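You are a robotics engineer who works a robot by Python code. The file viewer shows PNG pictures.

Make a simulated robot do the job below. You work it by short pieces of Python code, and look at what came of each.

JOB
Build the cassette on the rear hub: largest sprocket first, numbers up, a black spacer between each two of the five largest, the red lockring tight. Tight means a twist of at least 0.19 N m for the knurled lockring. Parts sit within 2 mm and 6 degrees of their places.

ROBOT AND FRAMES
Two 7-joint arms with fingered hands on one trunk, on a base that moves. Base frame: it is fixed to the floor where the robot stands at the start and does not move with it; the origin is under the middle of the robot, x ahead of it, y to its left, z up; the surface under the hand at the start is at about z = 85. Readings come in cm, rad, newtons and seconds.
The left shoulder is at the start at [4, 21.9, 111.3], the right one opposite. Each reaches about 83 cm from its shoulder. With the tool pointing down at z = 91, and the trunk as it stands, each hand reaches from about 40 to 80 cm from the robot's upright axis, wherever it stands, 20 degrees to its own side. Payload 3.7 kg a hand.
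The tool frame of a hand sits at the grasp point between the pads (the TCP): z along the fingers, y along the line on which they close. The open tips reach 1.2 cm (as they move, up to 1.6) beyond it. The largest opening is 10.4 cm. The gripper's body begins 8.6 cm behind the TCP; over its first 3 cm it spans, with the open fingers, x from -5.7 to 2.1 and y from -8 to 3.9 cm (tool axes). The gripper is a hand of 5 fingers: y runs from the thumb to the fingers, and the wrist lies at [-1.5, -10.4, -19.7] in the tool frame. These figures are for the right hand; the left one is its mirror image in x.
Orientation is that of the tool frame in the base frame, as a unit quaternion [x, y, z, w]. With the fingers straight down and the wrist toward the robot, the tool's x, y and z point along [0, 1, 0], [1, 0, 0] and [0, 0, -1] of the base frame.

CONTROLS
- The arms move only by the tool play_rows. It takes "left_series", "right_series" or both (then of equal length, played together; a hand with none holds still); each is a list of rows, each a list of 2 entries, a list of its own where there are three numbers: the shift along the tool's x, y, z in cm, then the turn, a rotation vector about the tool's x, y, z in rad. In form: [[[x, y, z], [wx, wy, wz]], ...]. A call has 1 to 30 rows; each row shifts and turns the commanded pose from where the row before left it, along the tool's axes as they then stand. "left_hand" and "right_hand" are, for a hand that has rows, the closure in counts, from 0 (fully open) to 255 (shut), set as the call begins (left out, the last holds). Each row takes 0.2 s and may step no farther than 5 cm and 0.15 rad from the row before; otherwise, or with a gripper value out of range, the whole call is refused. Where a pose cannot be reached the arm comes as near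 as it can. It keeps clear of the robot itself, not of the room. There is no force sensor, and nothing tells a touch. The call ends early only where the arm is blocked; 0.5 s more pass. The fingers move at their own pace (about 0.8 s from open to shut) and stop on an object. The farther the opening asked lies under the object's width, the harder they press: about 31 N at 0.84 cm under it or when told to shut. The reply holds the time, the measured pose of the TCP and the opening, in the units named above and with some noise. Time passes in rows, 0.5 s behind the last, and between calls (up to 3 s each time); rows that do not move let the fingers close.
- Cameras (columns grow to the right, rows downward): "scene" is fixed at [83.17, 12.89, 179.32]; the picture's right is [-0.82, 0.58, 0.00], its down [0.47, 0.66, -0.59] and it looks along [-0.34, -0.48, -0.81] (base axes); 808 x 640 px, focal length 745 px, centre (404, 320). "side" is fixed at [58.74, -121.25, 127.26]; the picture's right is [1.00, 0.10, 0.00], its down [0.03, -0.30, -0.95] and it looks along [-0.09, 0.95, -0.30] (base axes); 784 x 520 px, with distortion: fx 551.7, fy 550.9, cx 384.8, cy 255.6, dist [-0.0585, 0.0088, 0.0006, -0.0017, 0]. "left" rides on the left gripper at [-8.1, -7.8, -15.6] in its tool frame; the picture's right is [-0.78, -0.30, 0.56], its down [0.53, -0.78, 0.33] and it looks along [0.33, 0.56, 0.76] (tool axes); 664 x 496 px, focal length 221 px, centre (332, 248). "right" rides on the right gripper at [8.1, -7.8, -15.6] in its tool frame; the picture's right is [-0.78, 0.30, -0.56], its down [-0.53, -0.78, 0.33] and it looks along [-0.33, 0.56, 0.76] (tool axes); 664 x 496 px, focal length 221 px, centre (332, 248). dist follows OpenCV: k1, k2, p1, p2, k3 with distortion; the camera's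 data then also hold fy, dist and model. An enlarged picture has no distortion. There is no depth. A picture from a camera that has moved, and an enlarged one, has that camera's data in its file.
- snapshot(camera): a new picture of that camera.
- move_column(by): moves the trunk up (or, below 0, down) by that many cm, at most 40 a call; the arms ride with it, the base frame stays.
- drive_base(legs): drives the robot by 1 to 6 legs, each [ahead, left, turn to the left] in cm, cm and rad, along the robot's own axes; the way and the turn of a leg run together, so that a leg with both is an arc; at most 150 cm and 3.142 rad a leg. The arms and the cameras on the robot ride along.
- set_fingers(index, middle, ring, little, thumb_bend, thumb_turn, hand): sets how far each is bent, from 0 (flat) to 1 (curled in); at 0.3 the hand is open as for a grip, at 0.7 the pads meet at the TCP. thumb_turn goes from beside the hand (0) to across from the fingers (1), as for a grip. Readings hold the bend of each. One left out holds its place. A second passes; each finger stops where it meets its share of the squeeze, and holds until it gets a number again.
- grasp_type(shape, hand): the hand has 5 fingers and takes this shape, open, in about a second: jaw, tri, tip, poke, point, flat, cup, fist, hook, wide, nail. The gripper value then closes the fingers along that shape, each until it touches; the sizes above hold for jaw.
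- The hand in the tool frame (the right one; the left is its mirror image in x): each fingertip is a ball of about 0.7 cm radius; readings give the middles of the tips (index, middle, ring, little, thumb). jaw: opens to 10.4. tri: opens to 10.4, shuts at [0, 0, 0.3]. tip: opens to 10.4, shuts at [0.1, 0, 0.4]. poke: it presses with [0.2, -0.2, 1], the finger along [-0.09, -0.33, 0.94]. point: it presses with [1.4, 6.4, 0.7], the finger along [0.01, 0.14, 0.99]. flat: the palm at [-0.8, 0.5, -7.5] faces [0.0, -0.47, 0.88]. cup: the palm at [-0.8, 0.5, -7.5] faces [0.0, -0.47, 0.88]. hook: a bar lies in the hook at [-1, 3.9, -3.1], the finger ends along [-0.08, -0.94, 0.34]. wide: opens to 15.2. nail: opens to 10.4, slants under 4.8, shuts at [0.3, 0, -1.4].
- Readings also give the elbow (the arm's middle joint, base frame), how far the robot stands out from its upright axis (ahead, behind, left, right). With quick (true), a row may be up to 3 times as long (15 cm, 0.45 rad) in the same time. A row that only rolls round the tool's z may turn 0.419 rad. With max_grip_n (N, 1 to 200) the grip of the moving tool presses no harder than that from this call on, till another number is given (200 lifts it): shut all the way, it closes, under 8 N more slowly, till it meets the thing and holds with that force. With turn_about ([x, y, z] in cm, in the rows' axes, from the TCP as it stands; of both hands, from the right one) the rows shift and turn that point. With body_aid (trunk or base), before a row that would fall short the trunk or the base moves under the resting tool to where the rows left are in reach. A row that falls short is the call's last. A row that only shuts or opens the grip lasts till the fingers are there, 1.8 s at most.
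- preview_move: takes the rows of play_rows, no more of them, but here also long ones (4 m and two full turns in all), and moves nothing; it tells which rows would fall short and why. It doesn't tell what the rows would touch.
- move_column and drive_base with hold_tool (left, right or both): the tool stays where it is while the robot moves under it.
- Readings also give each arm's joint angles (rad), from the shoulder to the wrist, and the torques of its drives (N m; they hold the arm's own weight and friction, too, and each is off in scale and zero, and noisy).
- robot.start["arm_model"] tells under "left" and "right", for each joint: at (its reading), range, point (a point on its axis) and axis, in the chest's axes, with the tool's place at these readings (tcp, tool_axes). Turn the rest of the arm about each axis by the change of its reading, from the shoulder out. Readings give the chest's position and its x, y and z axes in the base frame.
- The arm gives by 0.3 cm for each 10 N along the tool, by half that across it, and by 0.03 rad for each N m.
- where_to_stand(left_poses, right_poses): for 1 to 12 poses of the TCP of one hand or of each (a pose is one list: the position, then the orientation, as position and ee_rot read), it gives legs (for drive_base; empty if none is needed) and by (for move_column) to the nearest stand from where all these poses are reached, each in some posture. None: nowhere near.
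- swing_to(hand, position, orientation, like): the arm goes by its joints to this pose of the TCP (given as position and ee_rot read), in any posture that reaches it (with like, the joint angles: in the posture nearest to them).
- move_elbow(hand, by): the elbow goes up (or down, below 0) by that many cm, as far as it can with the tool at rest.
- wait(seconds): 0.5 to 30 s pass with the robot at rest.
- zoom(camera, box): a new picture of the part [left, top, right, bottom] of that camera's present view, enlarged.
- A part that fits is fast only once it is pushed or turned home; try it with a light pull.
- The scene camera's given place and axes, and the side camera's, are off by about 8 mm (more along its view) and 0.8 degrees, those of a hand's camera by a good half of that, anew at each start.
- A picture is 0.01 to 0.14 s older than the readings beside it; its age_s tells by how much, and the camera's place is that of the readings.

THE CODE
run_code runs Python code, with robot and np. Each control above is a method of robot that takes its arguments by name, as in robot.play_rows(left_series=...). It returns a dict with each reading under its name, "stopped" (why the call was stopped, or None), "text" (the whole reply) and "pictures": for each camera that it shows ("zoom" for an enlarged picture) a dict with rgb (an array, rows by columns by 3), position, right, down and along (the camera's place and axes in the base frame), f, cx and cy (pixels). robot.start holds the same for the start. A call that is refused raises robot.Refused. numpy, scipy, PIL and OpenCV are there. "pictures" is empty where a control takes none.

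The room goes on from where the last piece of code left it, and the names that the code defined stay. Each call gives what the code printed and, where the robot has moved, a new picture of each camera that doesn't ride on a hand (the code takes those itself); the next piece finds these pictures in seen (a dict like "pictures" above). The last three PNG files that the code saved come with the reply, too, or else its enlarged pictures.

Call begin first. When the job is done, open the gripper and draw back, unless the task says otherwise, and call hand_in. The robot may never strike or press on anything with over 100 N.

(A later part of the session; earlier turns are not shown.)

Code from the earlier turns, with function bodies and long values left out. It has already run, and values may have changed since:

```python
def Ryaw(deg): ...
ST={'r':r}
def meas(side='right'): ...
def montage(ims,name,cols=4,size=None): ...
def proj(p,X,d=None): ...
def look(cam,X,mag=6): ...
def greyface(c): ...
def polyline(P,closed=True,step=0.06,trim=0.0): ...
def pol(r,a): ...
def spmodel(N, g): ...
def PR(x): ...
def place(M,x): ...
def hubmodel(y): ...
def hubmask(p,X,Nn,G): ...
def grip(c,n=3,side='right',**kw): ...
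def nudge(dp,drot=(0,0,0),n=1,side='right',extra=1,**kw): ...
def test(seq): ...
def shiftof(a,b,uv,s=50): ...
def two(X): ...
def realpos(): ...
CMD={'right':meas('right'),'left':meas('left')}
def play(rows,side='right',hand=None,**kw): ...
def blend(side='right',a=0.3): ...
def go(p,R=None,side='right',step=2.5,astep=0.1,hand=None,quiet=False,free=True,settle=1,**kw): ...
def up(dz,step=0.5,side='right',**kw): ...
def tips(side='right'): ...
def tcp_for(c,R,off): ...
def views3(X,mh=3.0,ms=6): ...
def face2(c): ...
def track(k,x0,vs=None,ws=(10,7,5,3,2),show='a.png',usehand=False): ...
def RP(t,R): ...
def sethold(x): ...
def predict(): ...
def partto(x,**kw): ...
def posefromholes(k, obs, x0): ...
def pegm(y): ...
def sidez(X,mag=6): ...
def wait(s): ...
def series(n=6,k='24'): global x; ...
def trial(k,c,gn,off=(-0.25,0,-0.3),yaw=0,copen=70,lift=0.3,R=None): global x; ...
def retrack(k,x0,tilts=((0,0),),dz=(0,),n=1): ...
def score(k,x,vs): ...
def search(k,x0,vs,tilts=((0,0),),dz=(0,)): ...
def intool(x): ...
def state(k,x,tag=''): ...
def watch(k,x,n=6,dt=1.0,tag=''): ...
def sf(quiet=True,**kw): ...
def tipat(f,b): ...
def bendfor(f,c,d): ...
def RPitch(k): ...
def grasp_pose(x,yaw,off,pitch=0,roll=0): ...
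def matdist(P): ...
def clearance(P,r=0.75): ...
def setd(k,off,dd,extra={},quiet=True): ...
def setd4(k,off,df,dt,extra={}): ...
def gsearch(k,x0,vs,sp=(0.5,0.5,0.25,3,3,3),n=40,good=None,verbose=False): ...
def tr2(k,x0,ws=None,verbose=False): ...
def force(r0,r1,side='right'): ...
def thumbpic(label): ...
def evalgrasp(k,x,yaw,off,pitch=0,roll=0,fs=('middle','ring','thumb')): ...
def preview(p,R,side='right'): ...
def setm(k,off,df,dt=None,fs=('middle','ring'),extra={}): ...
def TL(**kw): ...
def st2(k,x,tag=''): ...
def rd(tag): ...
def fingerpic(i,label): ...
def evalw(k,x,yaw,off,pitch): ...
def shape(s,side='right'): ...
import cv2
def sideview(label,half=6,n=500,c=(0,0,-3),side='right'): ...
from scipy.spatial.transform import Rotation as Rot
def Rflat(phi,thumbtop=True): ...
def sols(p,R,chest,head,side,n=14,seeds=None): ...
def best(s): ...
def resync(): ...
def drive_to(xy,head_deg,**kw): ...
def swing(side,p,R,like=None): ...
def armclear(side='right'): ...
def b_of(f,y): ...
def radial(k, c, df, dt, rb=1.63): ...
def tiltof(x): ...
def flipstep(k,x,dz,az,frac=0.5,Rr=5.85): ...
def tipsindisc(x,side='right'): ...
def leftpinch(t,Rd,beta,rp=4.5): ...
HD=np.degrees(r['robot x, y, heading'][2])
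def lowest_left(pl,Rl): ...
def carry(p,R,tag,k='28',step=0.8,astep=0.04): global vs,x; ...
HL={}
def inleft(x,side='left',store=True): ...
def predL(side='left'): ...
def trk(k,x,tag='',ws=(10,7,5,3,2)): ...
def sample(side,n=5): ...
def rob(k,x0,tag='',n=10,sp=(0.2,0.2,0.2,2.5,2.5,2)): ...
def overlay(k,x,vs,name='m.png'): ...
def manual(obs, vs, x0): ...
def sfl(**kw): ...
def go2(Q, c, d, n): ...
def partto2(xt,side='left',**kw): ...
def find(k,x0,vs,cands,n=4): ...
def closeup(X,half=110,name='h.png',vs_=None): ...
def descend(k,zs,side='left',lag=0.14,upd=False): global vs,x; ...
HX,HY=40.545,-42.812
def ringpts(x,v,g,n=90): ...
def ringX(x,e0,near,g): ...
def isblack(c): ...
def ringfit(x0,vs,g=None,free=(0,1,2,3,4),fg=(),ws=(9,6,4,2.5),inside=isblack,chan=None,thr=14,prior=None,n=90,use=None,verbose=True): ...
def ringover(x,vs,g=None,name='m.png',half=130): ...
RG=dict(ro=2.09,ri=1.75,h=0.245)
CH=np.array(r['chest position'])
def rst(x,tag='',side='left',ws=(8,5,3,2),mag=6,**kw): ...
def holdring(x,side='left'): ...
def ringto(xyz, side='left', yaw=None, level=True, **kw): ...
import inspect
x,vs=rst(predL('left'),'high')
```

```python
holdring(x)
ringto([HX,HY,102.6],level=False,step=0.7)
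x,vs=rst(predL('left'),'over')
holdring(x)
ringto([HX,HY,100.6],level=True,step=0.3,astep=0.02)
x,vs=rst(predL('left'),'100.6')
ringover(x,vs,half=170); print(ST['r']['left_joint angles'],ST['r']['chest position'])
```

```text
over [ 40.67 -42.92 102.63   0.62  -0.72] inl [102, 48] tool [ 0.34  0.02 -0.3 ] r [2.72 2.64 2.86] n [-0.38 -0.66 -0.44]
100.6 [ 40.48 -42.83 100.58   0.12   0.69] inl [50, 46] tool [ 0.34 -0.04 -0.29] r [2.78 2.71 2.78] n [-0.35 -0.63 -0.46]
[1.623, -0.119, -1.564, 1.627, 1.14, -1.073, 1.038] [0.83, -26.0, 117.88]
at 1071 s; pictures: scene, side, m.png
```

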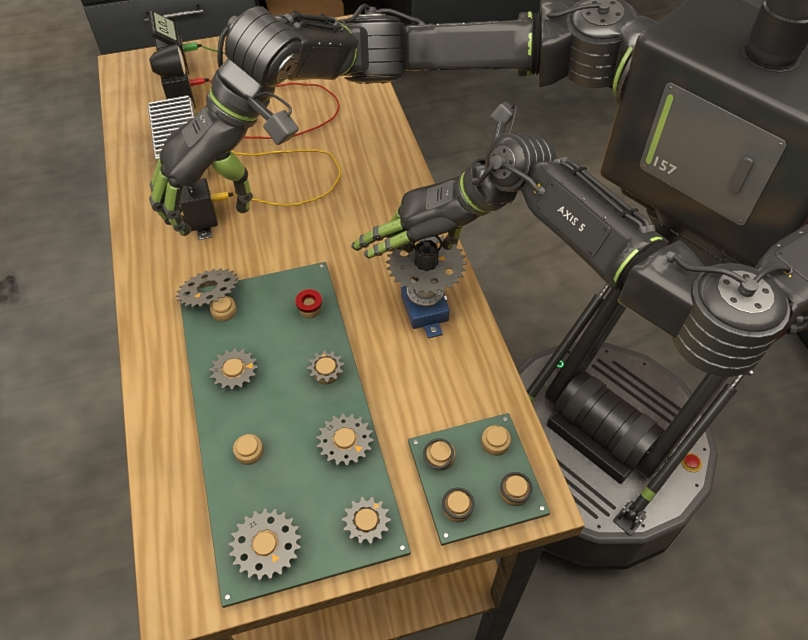

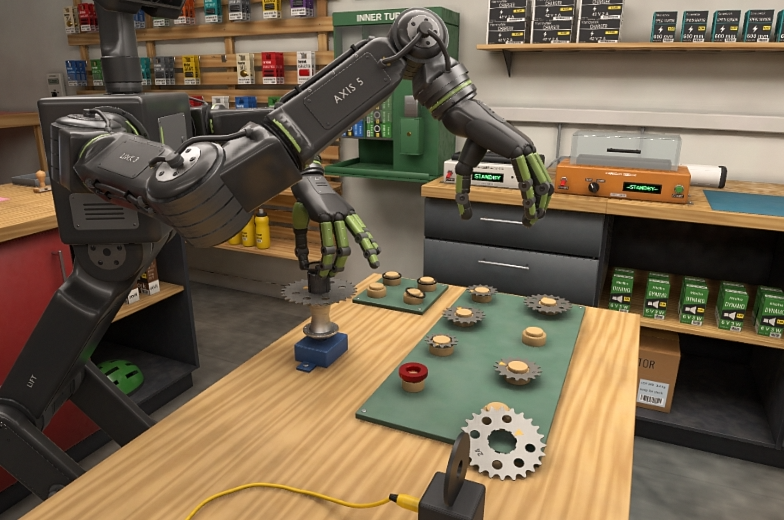

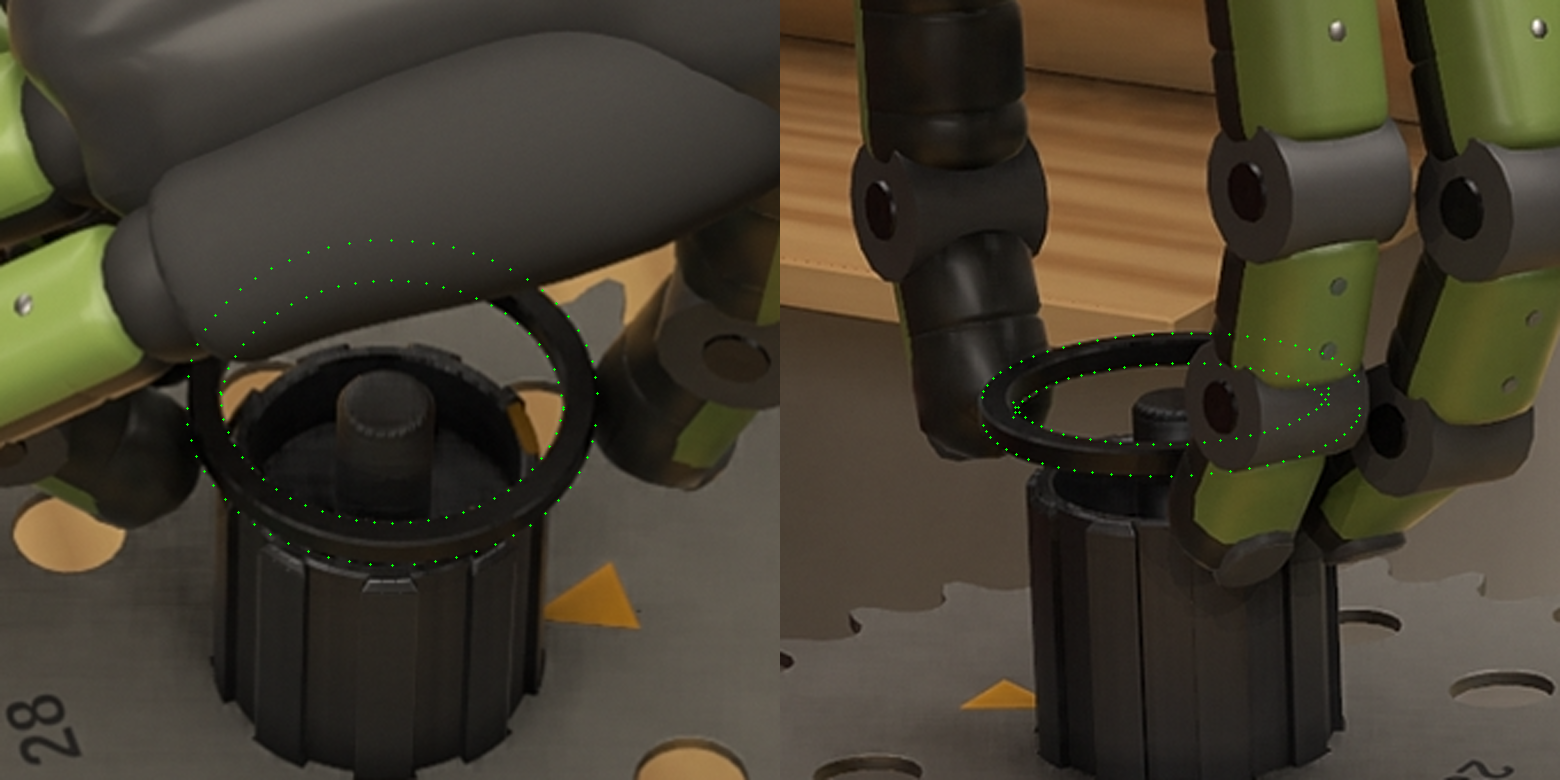

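```python
def holdavg(x,w=0.6,side='left'):
    c0,M0=HL[side]; holdring(x,side); c1,M1=HL[side]
    dM=Rot.from_rotvec(w*np.cross(M0[:,2],M1[:,2])).as_matrix()
    HL[side]=(c0+w*(c1-c0),dM@M0)
holdavg(x,0.7)
ringto([HX,HY,100.05],level=True,step=0.15,astep=0.02)
for i in range(2):
    x,vs=rst(predL('left'),'100.05',ws=(5,3,2))
ringover(x,vs,half=150); print(meas('left')[0]-CMD['left'][0])
```

```text
100.05 [ 40.55 -42.85 100.04   0.45  -0.04] inl [51, 40] tool [ 0.33 -0.01 -0.25] r [2.75 2.69 2.81] n [-0.31 -0.6  -0.43]
100.05 [ 40.55 -42.85 100.04   0.43  -0.04] inl [50, 40] tool [ 0.33 -0.01 -0.25] r [2.75 2.69 2.81] n [-0.31 -0.6  -0.43]
[ 0.023 -0.044  0.067]
at 1072 s; pictures: scene, side, m.png
```

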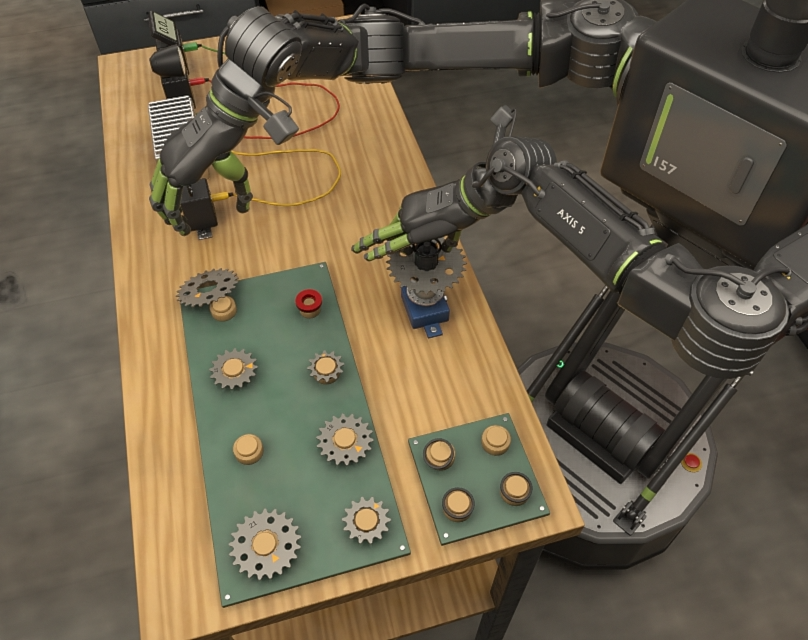

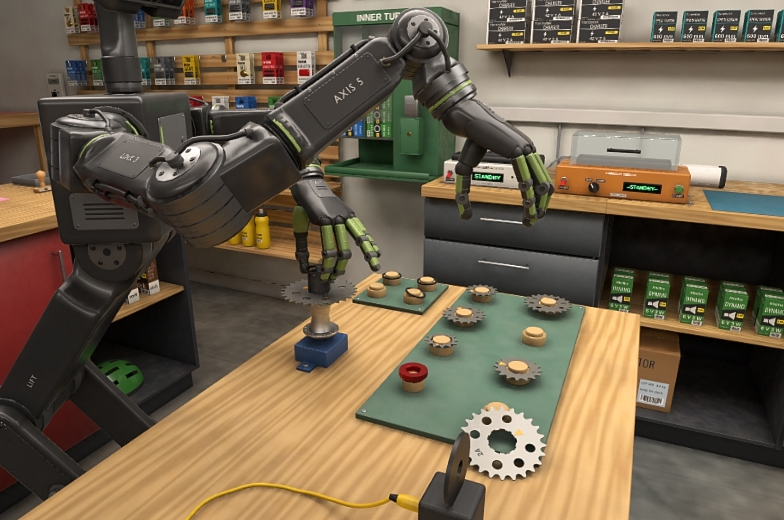

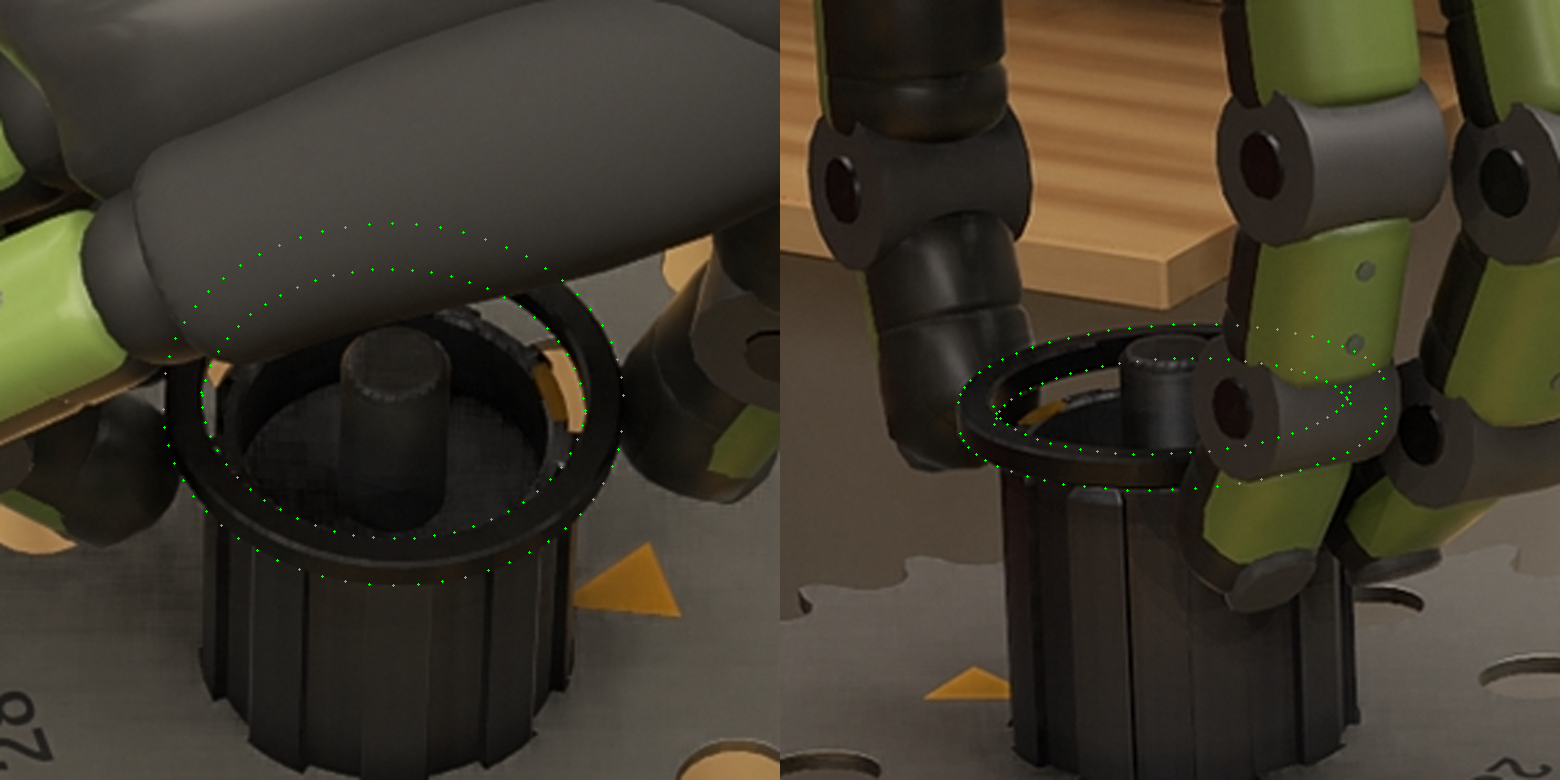

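```python
holdavg(x,0.7)
def rdescend(zs,side='left',lag=0.15):
    global x,vs
    for z in zs:
        ringto([HX,HY,z],side=side,level=False,step=0.1 if z>99.2 else 0.2)
        x,vs=rst(predL(side),'z%.2f'%z,ws=(6,4,3,2),side=side)
        if x[2]-z>lag or max(abs(x[3]),abs(x[4]))>4: print('STOP'); return False
    return True
rdescend([99.8,99.6,99.3,98.9])
ringover(x,vs,half=150)
```

```text
z99.80 [ 40.51 -42.78  99.79   0.56   0.01] inl [50, 27] tool [ 0.36 -0.05 -0.26] r [2.8  2.71 2.78] n [-0.3  -0.59 -0.44]
z99.60 [ 40.56 -42.77  99.61   0.09   0.88] inl [32, 15] tool [ 0.34 -0.03 -0.28] r [2.77 2.71 2.79] n [-0.33 -0.59 -0.48]
z99.30 [ 40.46 -42.92  99.32   0.76  -1.18] inl [28, 16] tool [ 0.2   0.02 -0.3 ] r [2.68 2.68 2.84] n [-0.39 -0.71 -0.46]
z98.90 [ 40.59 -42.91  98.95  -0.12  -0.18] inl [9, 16] tool [ 0.26  0.06 -0.31] r [2.66 2.63 2.88] n [-0.4  -0.68 -0.47]
at 1076 s; pictures: scene, side, m.png
```

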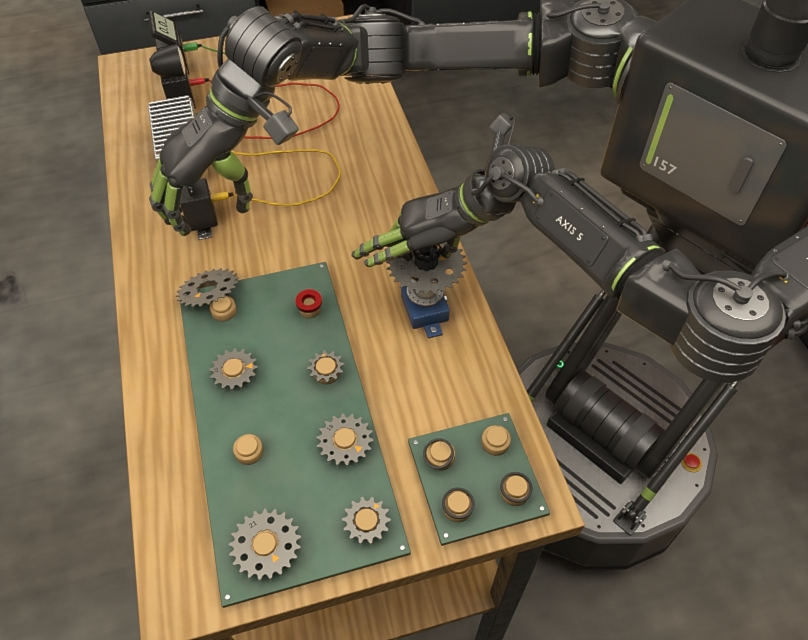

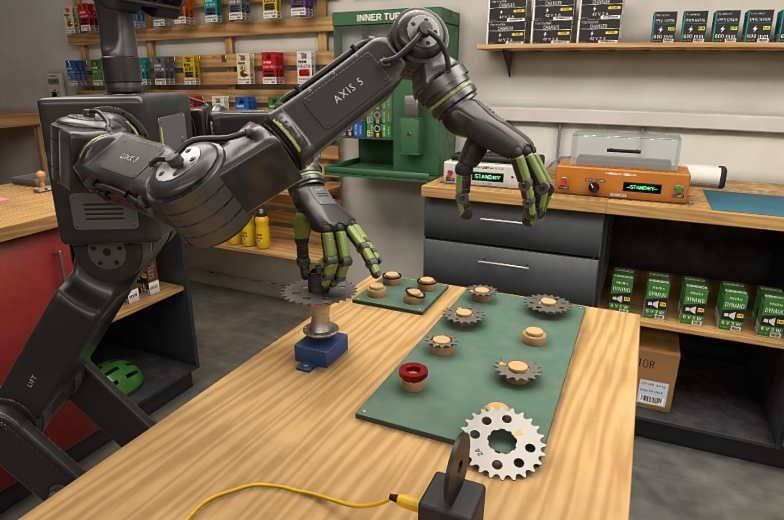

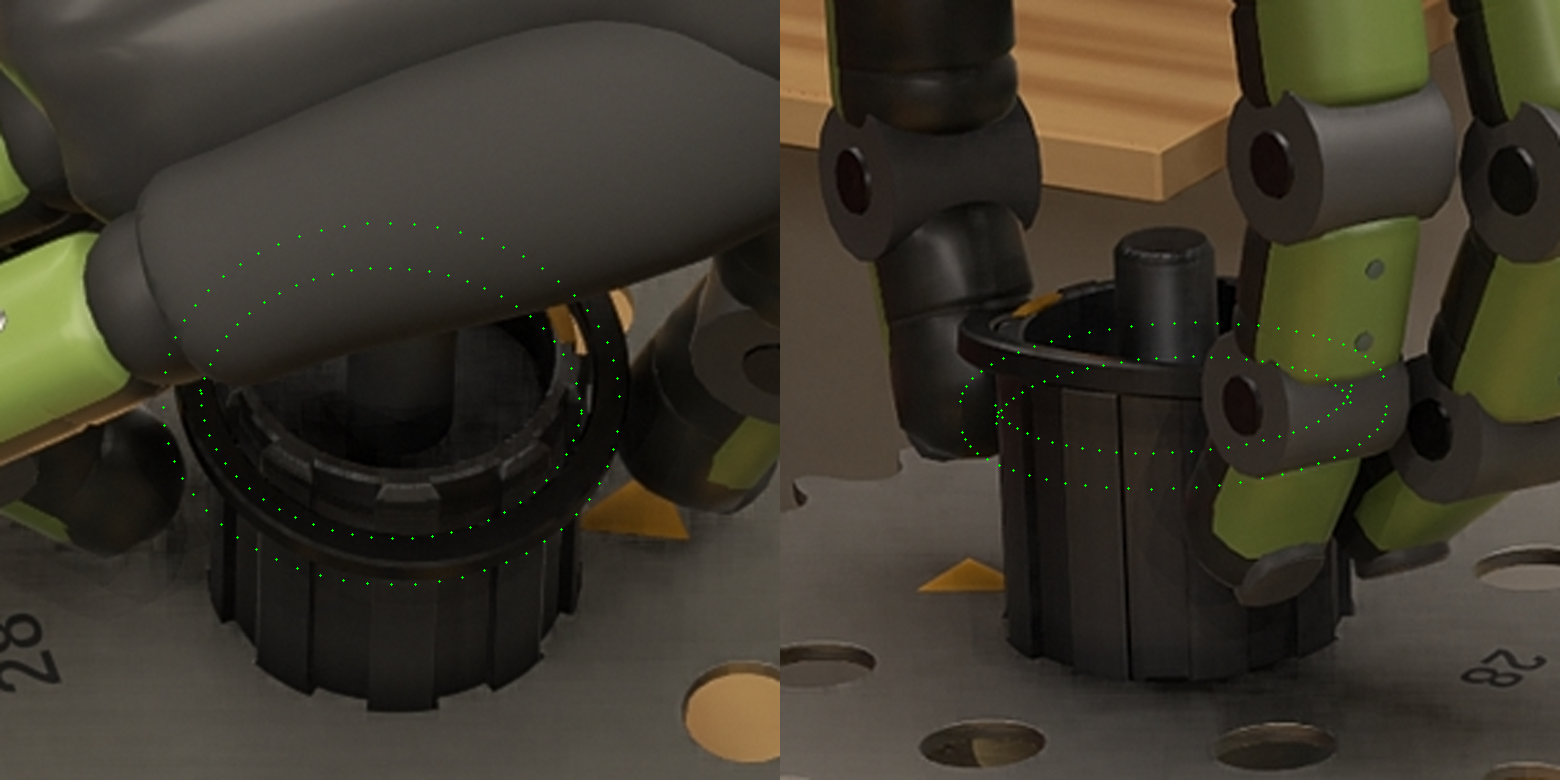

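```python
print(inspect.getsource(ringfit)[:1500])
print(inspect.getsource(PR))
vs=[look('scene',[HX,HY,99.4],6),look('side',[HX,HY,99.4],6)]
ims=[]
for v in vs:
    u=proj(v,np.array([HX,HY,99.4]))[0].astype(int); h=120
    im=v['rgb'][u[1]-h:u[1]+h,u[0]-h:u[0]+h].astype(float)
    im=(255*np.clip(im/110,0,1)**0.7).astype(np.uint8)
    ims.append(cv2.resize(im,(780,780),interpolation=cv2.INTER_CUBIC))
montage(ims,'m.png',cols=2)
```

```text
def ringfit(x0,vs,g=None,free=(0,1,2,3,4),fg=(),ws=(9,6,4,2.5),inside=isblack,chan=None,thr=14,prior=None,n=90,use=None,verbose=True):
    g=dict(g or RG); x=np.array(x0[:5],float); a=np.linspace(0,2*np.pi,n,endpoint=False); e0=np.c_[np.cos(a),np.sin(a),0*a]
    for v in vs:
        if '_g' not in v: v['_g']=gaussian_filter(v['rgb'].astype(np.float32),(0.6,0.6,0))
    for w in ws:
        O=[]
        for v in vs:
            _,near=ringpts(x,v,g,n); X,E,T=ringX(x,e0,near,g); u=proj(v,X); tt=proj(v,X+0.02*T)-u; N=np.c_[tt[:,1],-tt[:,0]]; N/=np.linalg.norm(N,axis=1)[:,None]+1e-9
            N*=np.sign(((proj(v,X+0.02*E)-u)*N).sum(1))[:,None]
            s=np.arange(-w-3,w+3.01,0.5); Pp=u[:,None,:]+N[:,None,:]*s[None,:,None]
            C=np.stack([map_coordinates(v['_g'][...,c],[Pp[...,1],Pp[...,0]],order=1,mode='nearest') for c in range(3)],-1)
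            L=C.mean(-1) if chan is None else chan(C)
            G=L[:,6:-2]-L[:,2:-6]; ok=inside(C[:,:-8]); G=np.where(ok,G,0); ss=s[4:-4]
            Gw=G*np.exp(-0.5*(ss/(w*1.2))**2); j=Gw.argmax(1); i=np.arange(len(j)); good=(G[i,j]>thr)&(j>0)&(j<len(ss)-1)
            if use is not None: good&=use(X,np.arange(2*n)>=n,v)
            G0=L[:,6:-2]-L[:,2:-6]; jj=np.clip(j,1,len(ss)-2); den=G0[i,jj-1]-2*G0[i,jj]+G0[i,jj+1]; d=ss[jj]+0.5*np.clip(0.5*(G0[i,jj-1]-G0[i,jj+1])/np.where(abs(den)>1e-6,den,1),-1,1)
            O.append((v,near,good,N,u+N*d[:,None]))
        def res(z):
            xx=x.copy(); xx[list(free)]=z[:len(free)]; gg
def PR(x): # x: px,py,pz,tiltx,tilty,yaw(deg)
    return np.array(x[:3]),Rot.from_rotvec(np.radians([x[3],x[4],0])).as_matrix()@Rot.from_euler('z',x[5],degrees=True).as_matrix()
at 1076 s; pictures: m.png
```

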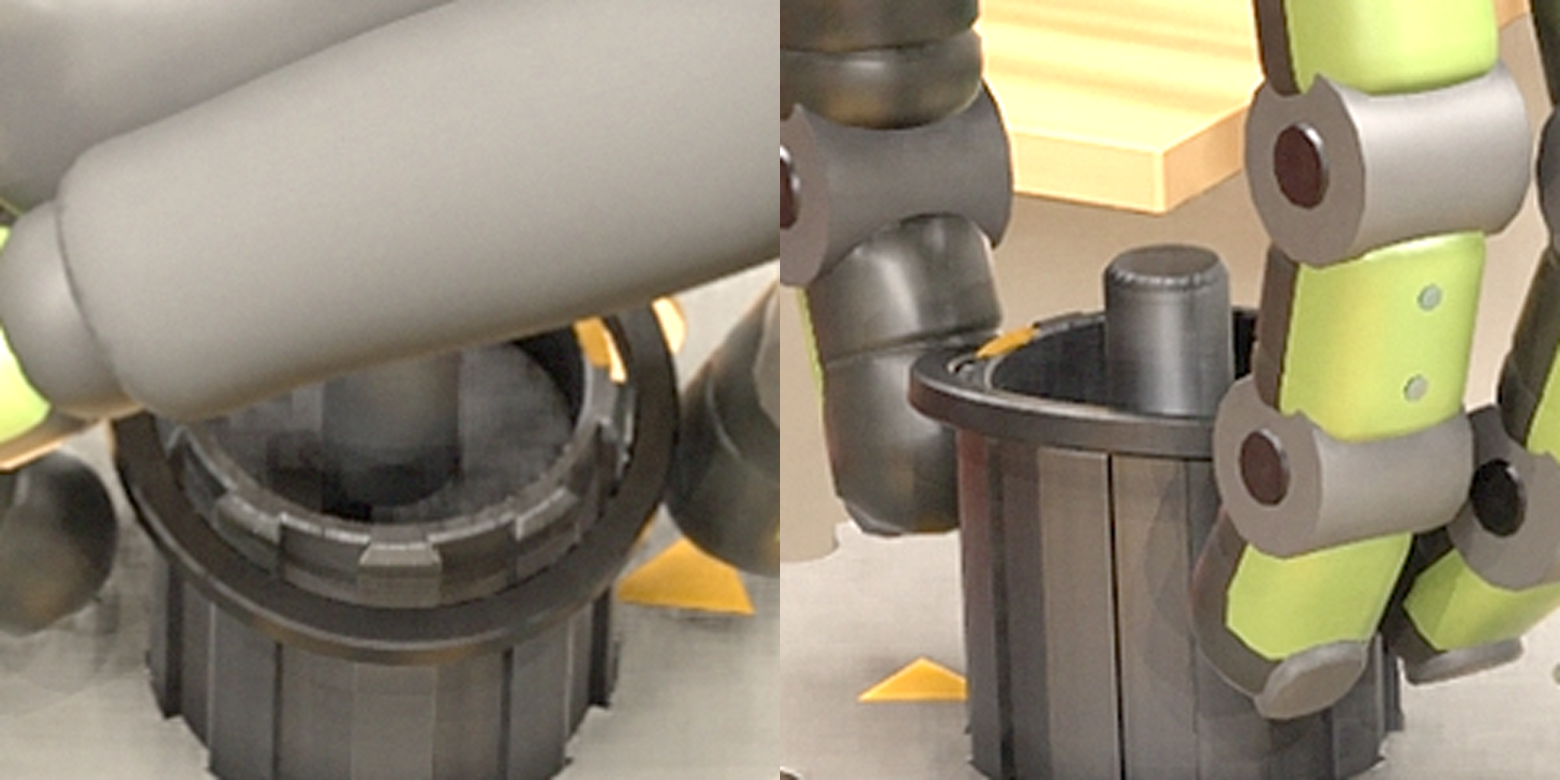

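```python
def ringover2(x,vs,g=None,name='m.png',half=120,gain=110):
    g=g or RG; a=np.linspace(0,2*np.pi,60,endpoint=False); e0=np.c_[np.cos(a),np.sin(a),0*a]; ims=[]
    for v in vs:
        _,near=ringpts(x,v,g,60); u=proj(v,ringX(x,e0,near,g)[0]); c=proj(v,x[:3])[0].astype(int); o=np.maximum(c-half,0); S=780/(2*half)
        im=v['rgb'][o[1]:o[1]+2*half,o[0]:o[0]+2*half].astype(float); im=(255*np.clip(im/gain,0,1)**0.7).astype(np.uint8)
        im=cv2.resize(np.ascontiguousarray(im),None,fx=S,fy=S,interpolation=cv2.INTER_CUBIC)
        for q in (u-o+0.5)*S-0.5: cv2.circle(im,(int(round(q[0])),int(round(q[1]))),1,(255,0,0),-1)
        ims.append(im)
    montage(ims,name,cols=2)
for x0 in ([HX+0.03,HY+0.05,99.35,-10.5,7.5,0],[HX,HY,99.4,-12,6,0]):
    xx,g,inl=ringfit(x0,vs,ws=(6,4,3,2),thr=5)
ringover2(xx,vs)
```

```text
ring [ 40.484 -42.896  99.335 -15.286   5.369] {} inl [58, 42]
ring [ 40.53  -42.828  99.385 -12.867   4.176] {} inl [62, 30]
at 1076 s; pictures: m.png
```

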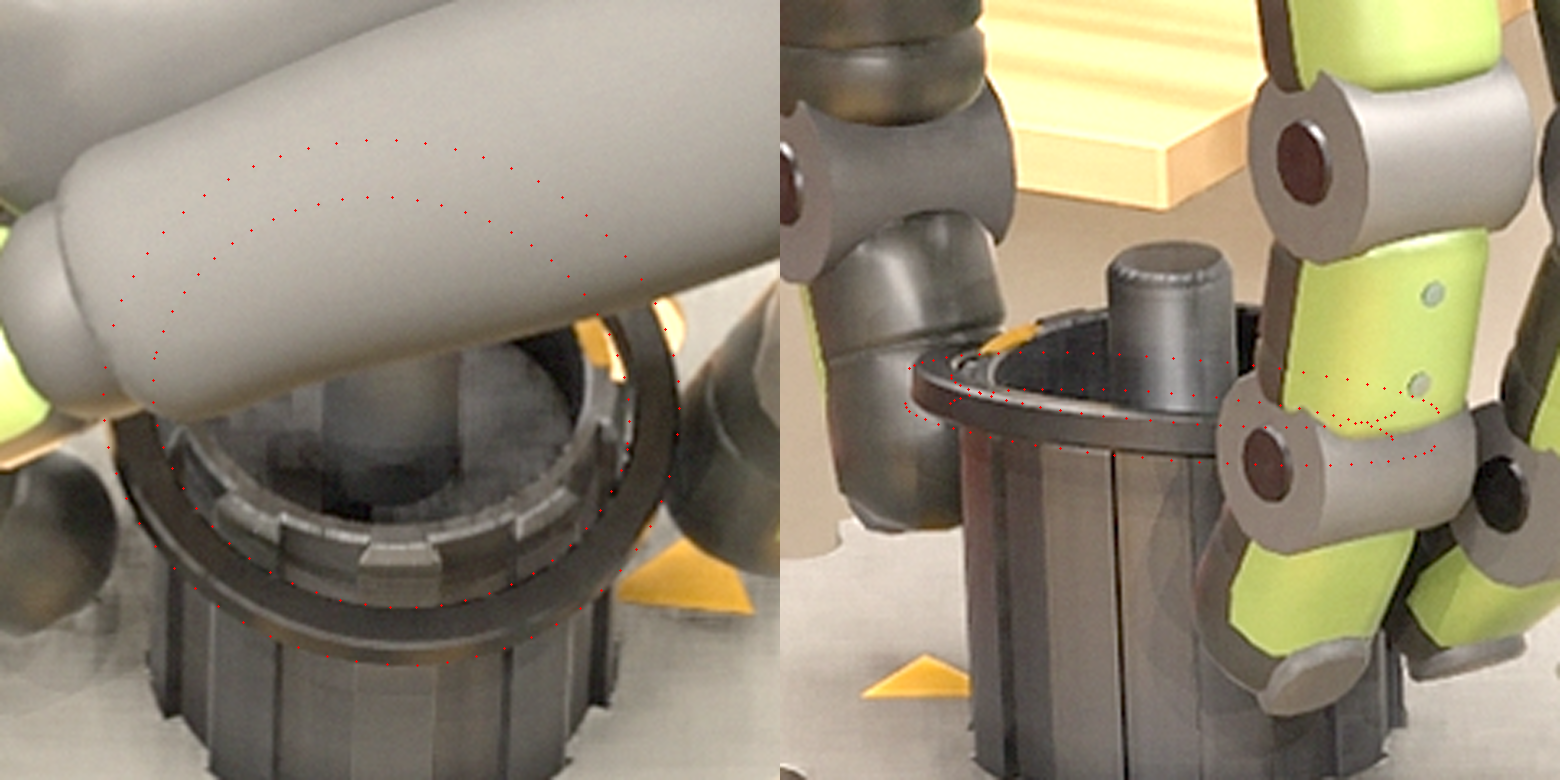

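```python
def rst2(x,tag='',side='left',**kw):
    vs=[look('scene',x[:3],6),look('side',x[:3],6)]
    xx,g,inl=ringfit(x,vs,ws=kw.pop('ws',(7,5,3,2)),thr=5,verbose=False,**kw)
    print(tag,np.round(xx[:5],2),'inl',inl); return xx,vs
ringto([HX-0.02,HY-0.05,99.6],level=False,step=0.1)
xp=predL('left'); xp[2]+=0.05; xp[3]=-3
x,vs=rst2(xp,'re')
ringover2(x,vs)
```

```text
re [ 40.6  -42.74  99.64  -0.54  -0.66] inl [31, 25]
at 1078 s; pictures: scene, side, m.png
```

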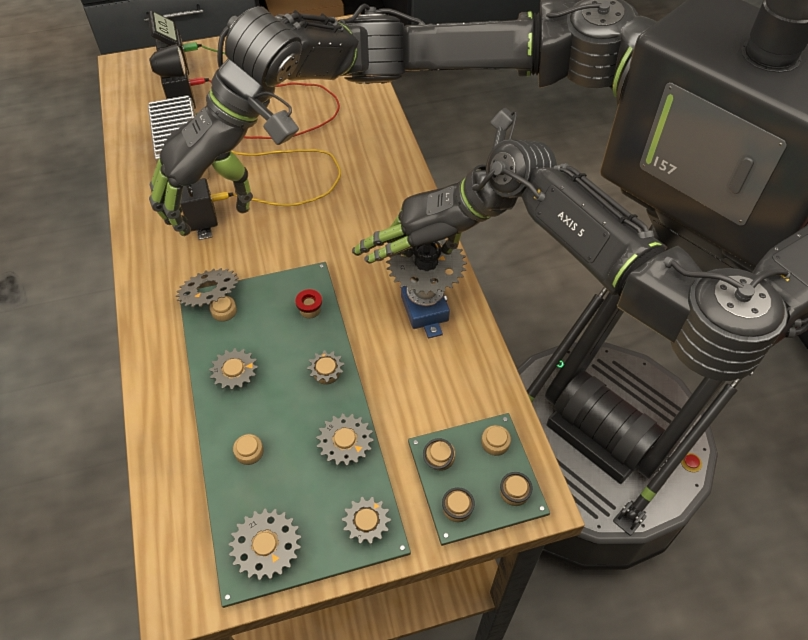

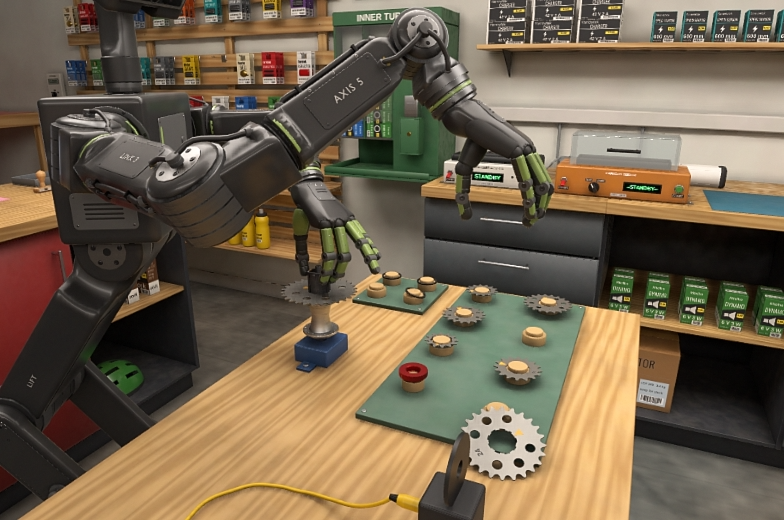

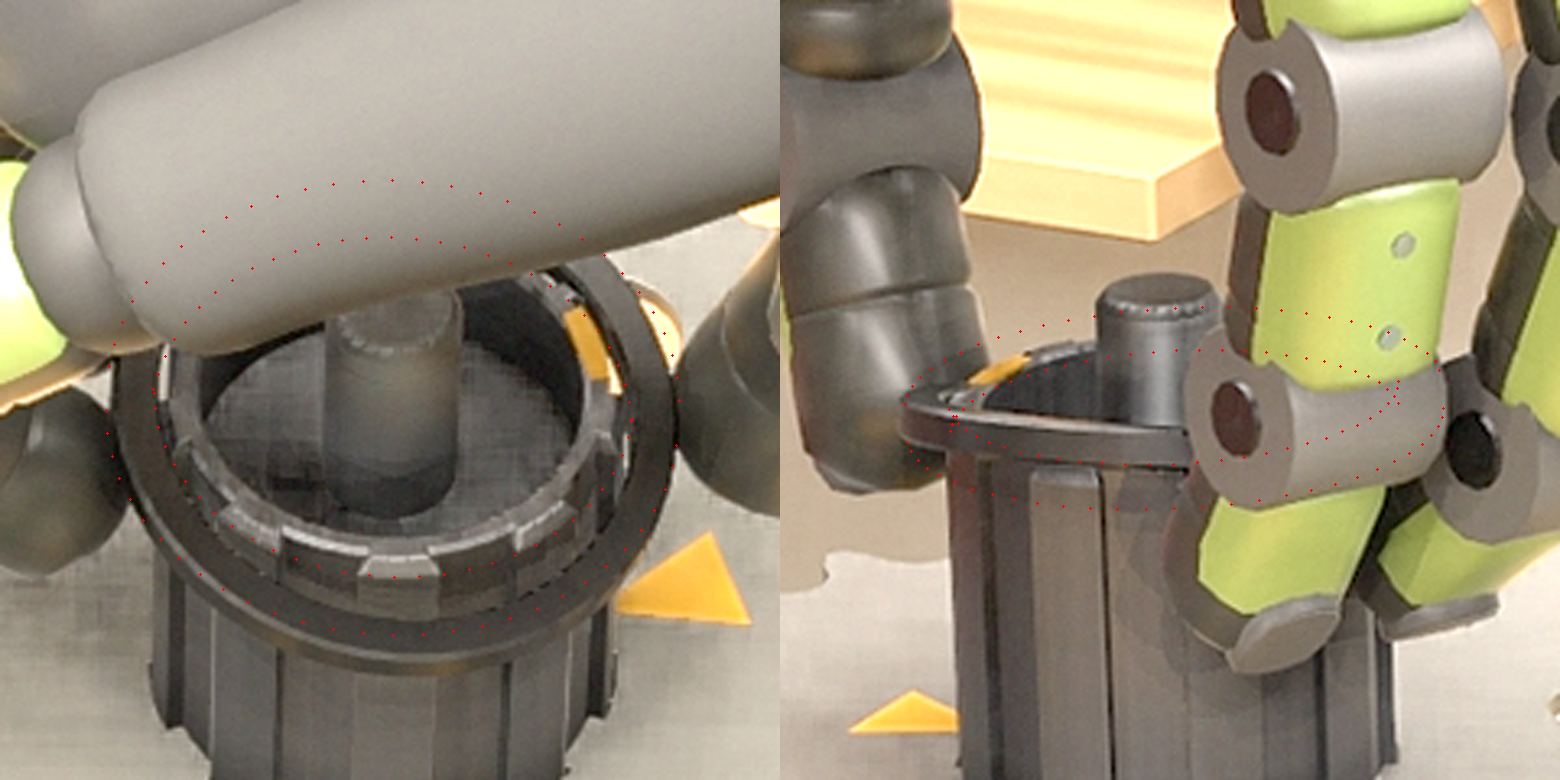

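```python
def rms(x0,vs,tilts=None,dz=(0,),thr=5,top=3,g=None,**kw):
    tilts=tilts or [(0,0),(-8,0),(8,0),(0,8),(0,-8),(-14,5),(14,-5),(-5,-14),(5,14)]
    out=[]
    for t in tilts:
        for d in dz:
            xs=np.array(x0,float).copy(); xs[3]+=t[0]; xs[4]+=t[1]; xs[2]+=d
            xx,g_,inl=ringfit(xs,vs,g=g,ws=(7,5,3,2),thr=thr,verbose=False,**kw); out.append((sum(inl),inl,xx))
    out.sort(key=lambda t:-t[0])
    for o in out[:top]: print('   ',o[1],np.round(o[2][:5],2))
    return out[0][2]
xp=predL('left')
x=rms(xp,vs,dz=(-0.15,0,0.15))
ringover2(x,vs)
```

```text
[66, 44] [ 40.59 -42.71  99.5  -12.47   1.88]
    [38, 43] [ 40.57 -42.67  99.8  -14.75   0.31]
    [48, 31] [ 40.57 -42.69  99.64  -9.43  -4.32]
at 1078 s; pictures: m.png
```

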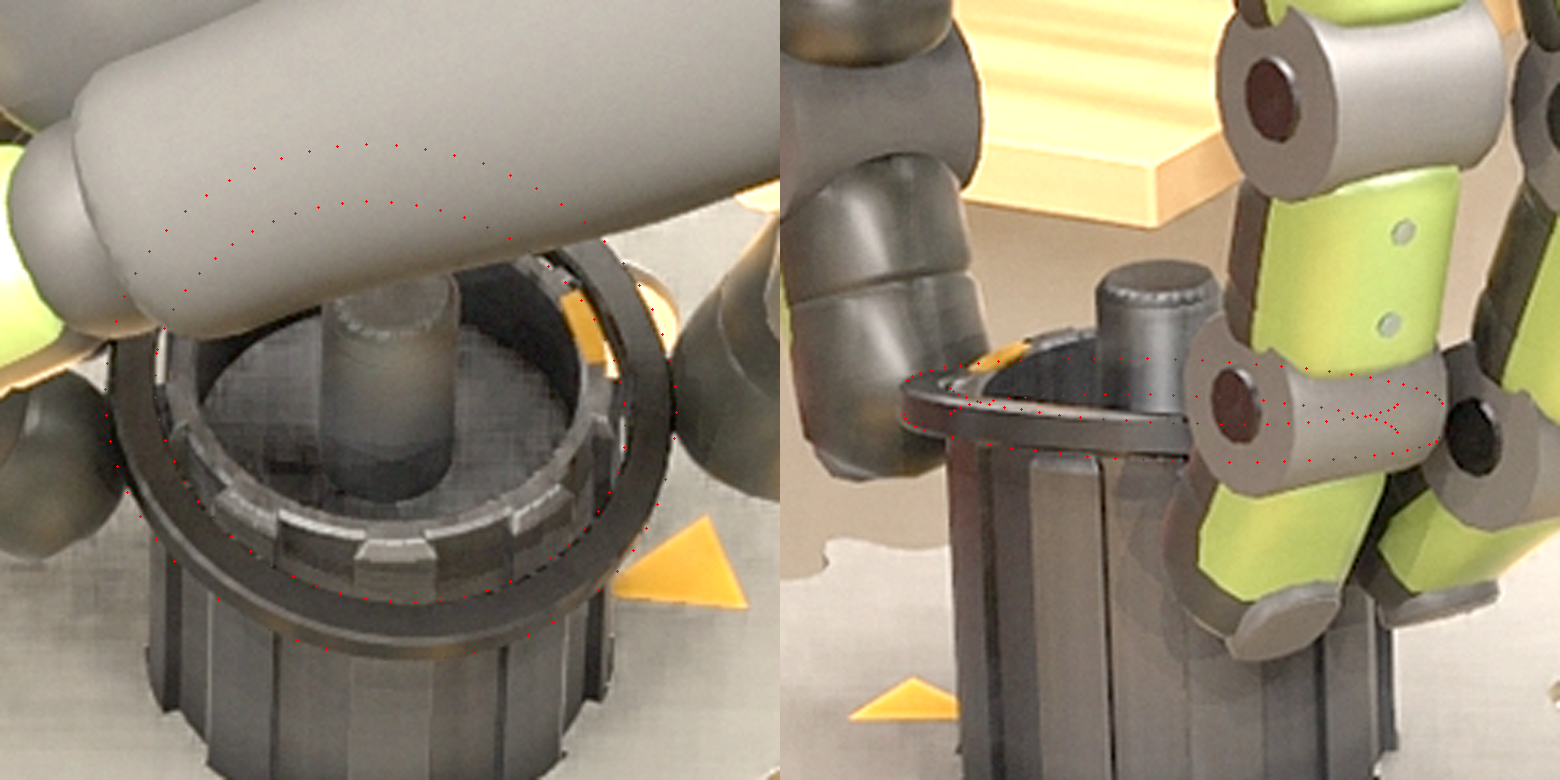

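```python
x[5]=0; holdring(x)
partto2([HX,HY-0.02,99.70,-5,0.5,0],side='left',step=0.1,astep=0.02,quiet=True)
xp=predL('left'); vs=[look('scene',xp[:3],6),look('side',xp[:3],6)]
x=rms(xp,vs,tilts=[(0,0),(-6,0),(6,0),(0,5),(0,-5)],dz=(-0.12,0,0.12))
ringover2(x,vs)
```

```text
[72, 35] [ 40.54 -42.66  99.62 -13.74  -3.77]
    [62, 26] [ 40.56 -42.7   99.57 -12.54  -0.62]
    [57, 31] [ 40.69 -42.83  99.81  -1.25   1.08]
at 1080 s; pictures: scene, side, m.png
```

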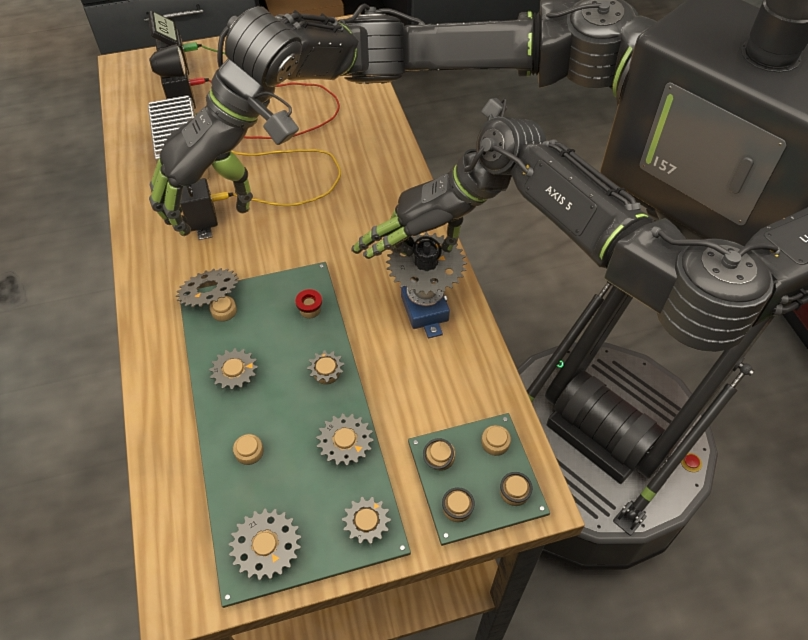

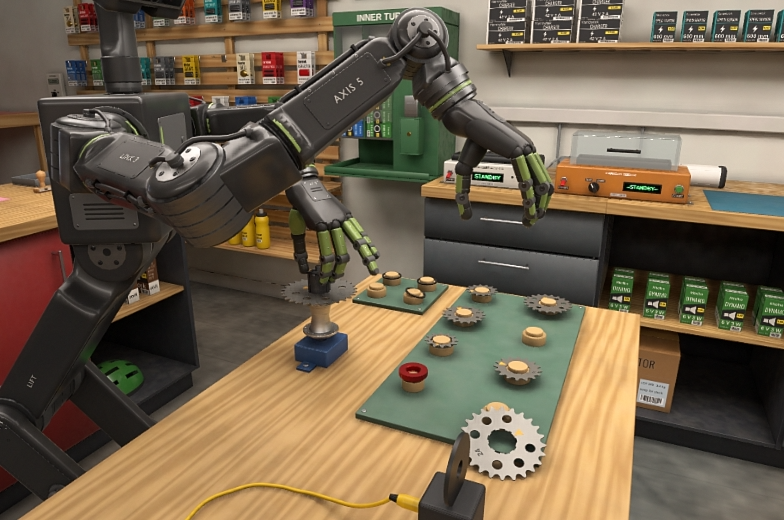

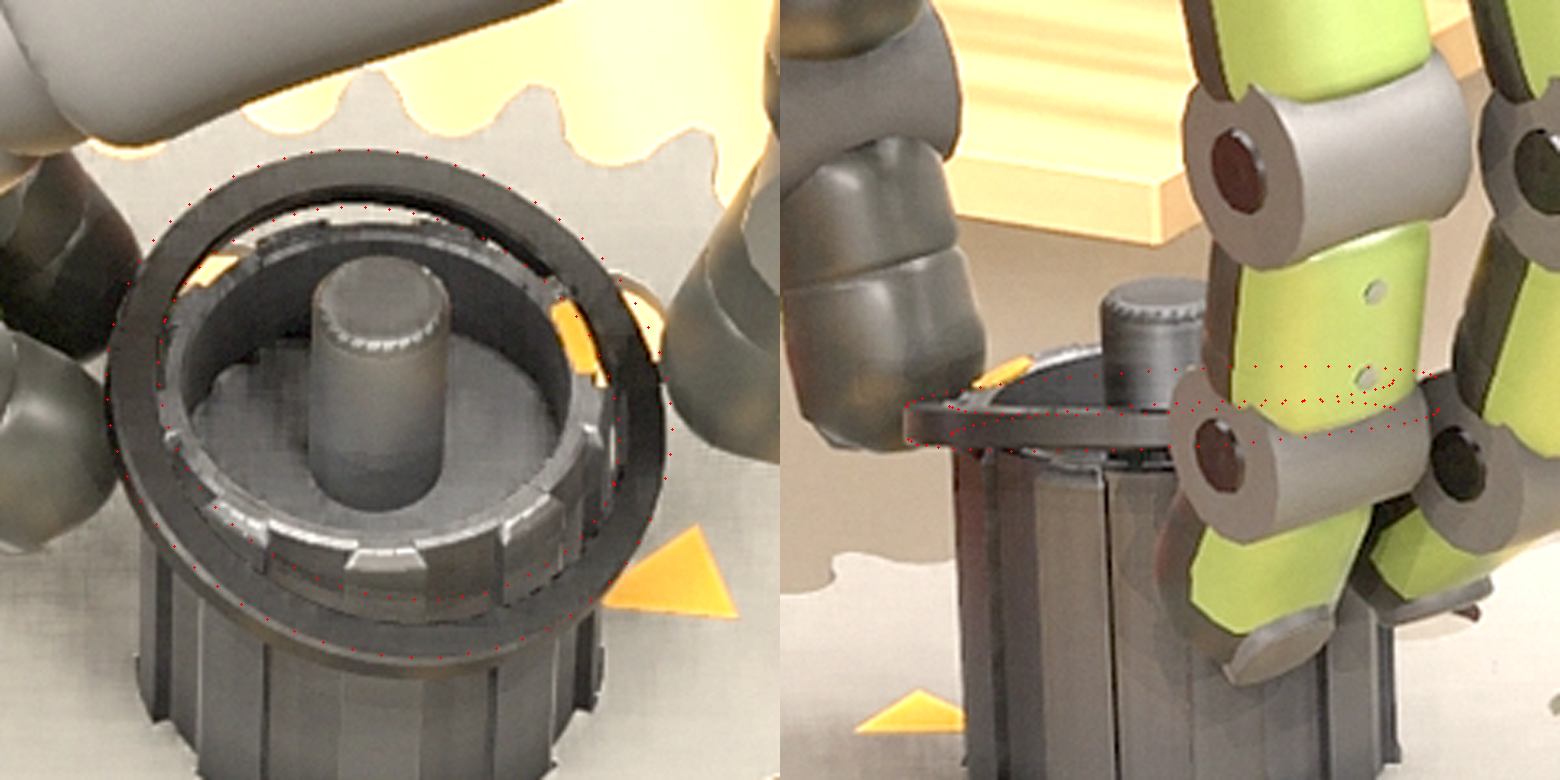

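```python
p,R=CMD['left']; print(p, np.degrees(Rot.from_matrix(R@Ryaw(-40).T).as_rotvec()))
q=np.array(ST['r']['left_joint angles'])
for yw in (-40,-60,-80,-100,-120):
    print(yw,best(sols([HX,HY,98.7],Ryaw(yw),CH,HD,'left',n=0,seeds=[q])))
Rn=Ryaw(-40); go(np.array([HX,HY+0.05,98.9])-Rn@np.array([0.3,-0.08,-0.35]),Rn,side='left',step=0.12,astep=0.025,quiet=True)
xp=np.array([HX,HY+0.05,99.4,-13,2,0]); vs=[look('scene',xp[:3],6),look('side',xp[:3],6)]
x=rms(xp,vs,tilts=[(0,0),(-5,0),(5,0),(0,5),(0,-5)],dz=(-0.12,0,0.12))
ringover2(x,vs)
```

```text
[ 40.236 -43.278  99.552] [0.997 2.177 0.421]
-40 0.21
-60 0.26
-80 0.26
-100 0.2
-120 0.07
    [29, 24] [ 40.61 -42.89  99.37  -6.48   6.92]
    [31, 18] [ 40.47 -42.89  99.56  -4.65  -4.04]
    [28, 20] [ 40.52 -42.8   99.23 -18.08   4.8 ]
at 1083 s; pictures: scene, side, m.png
```

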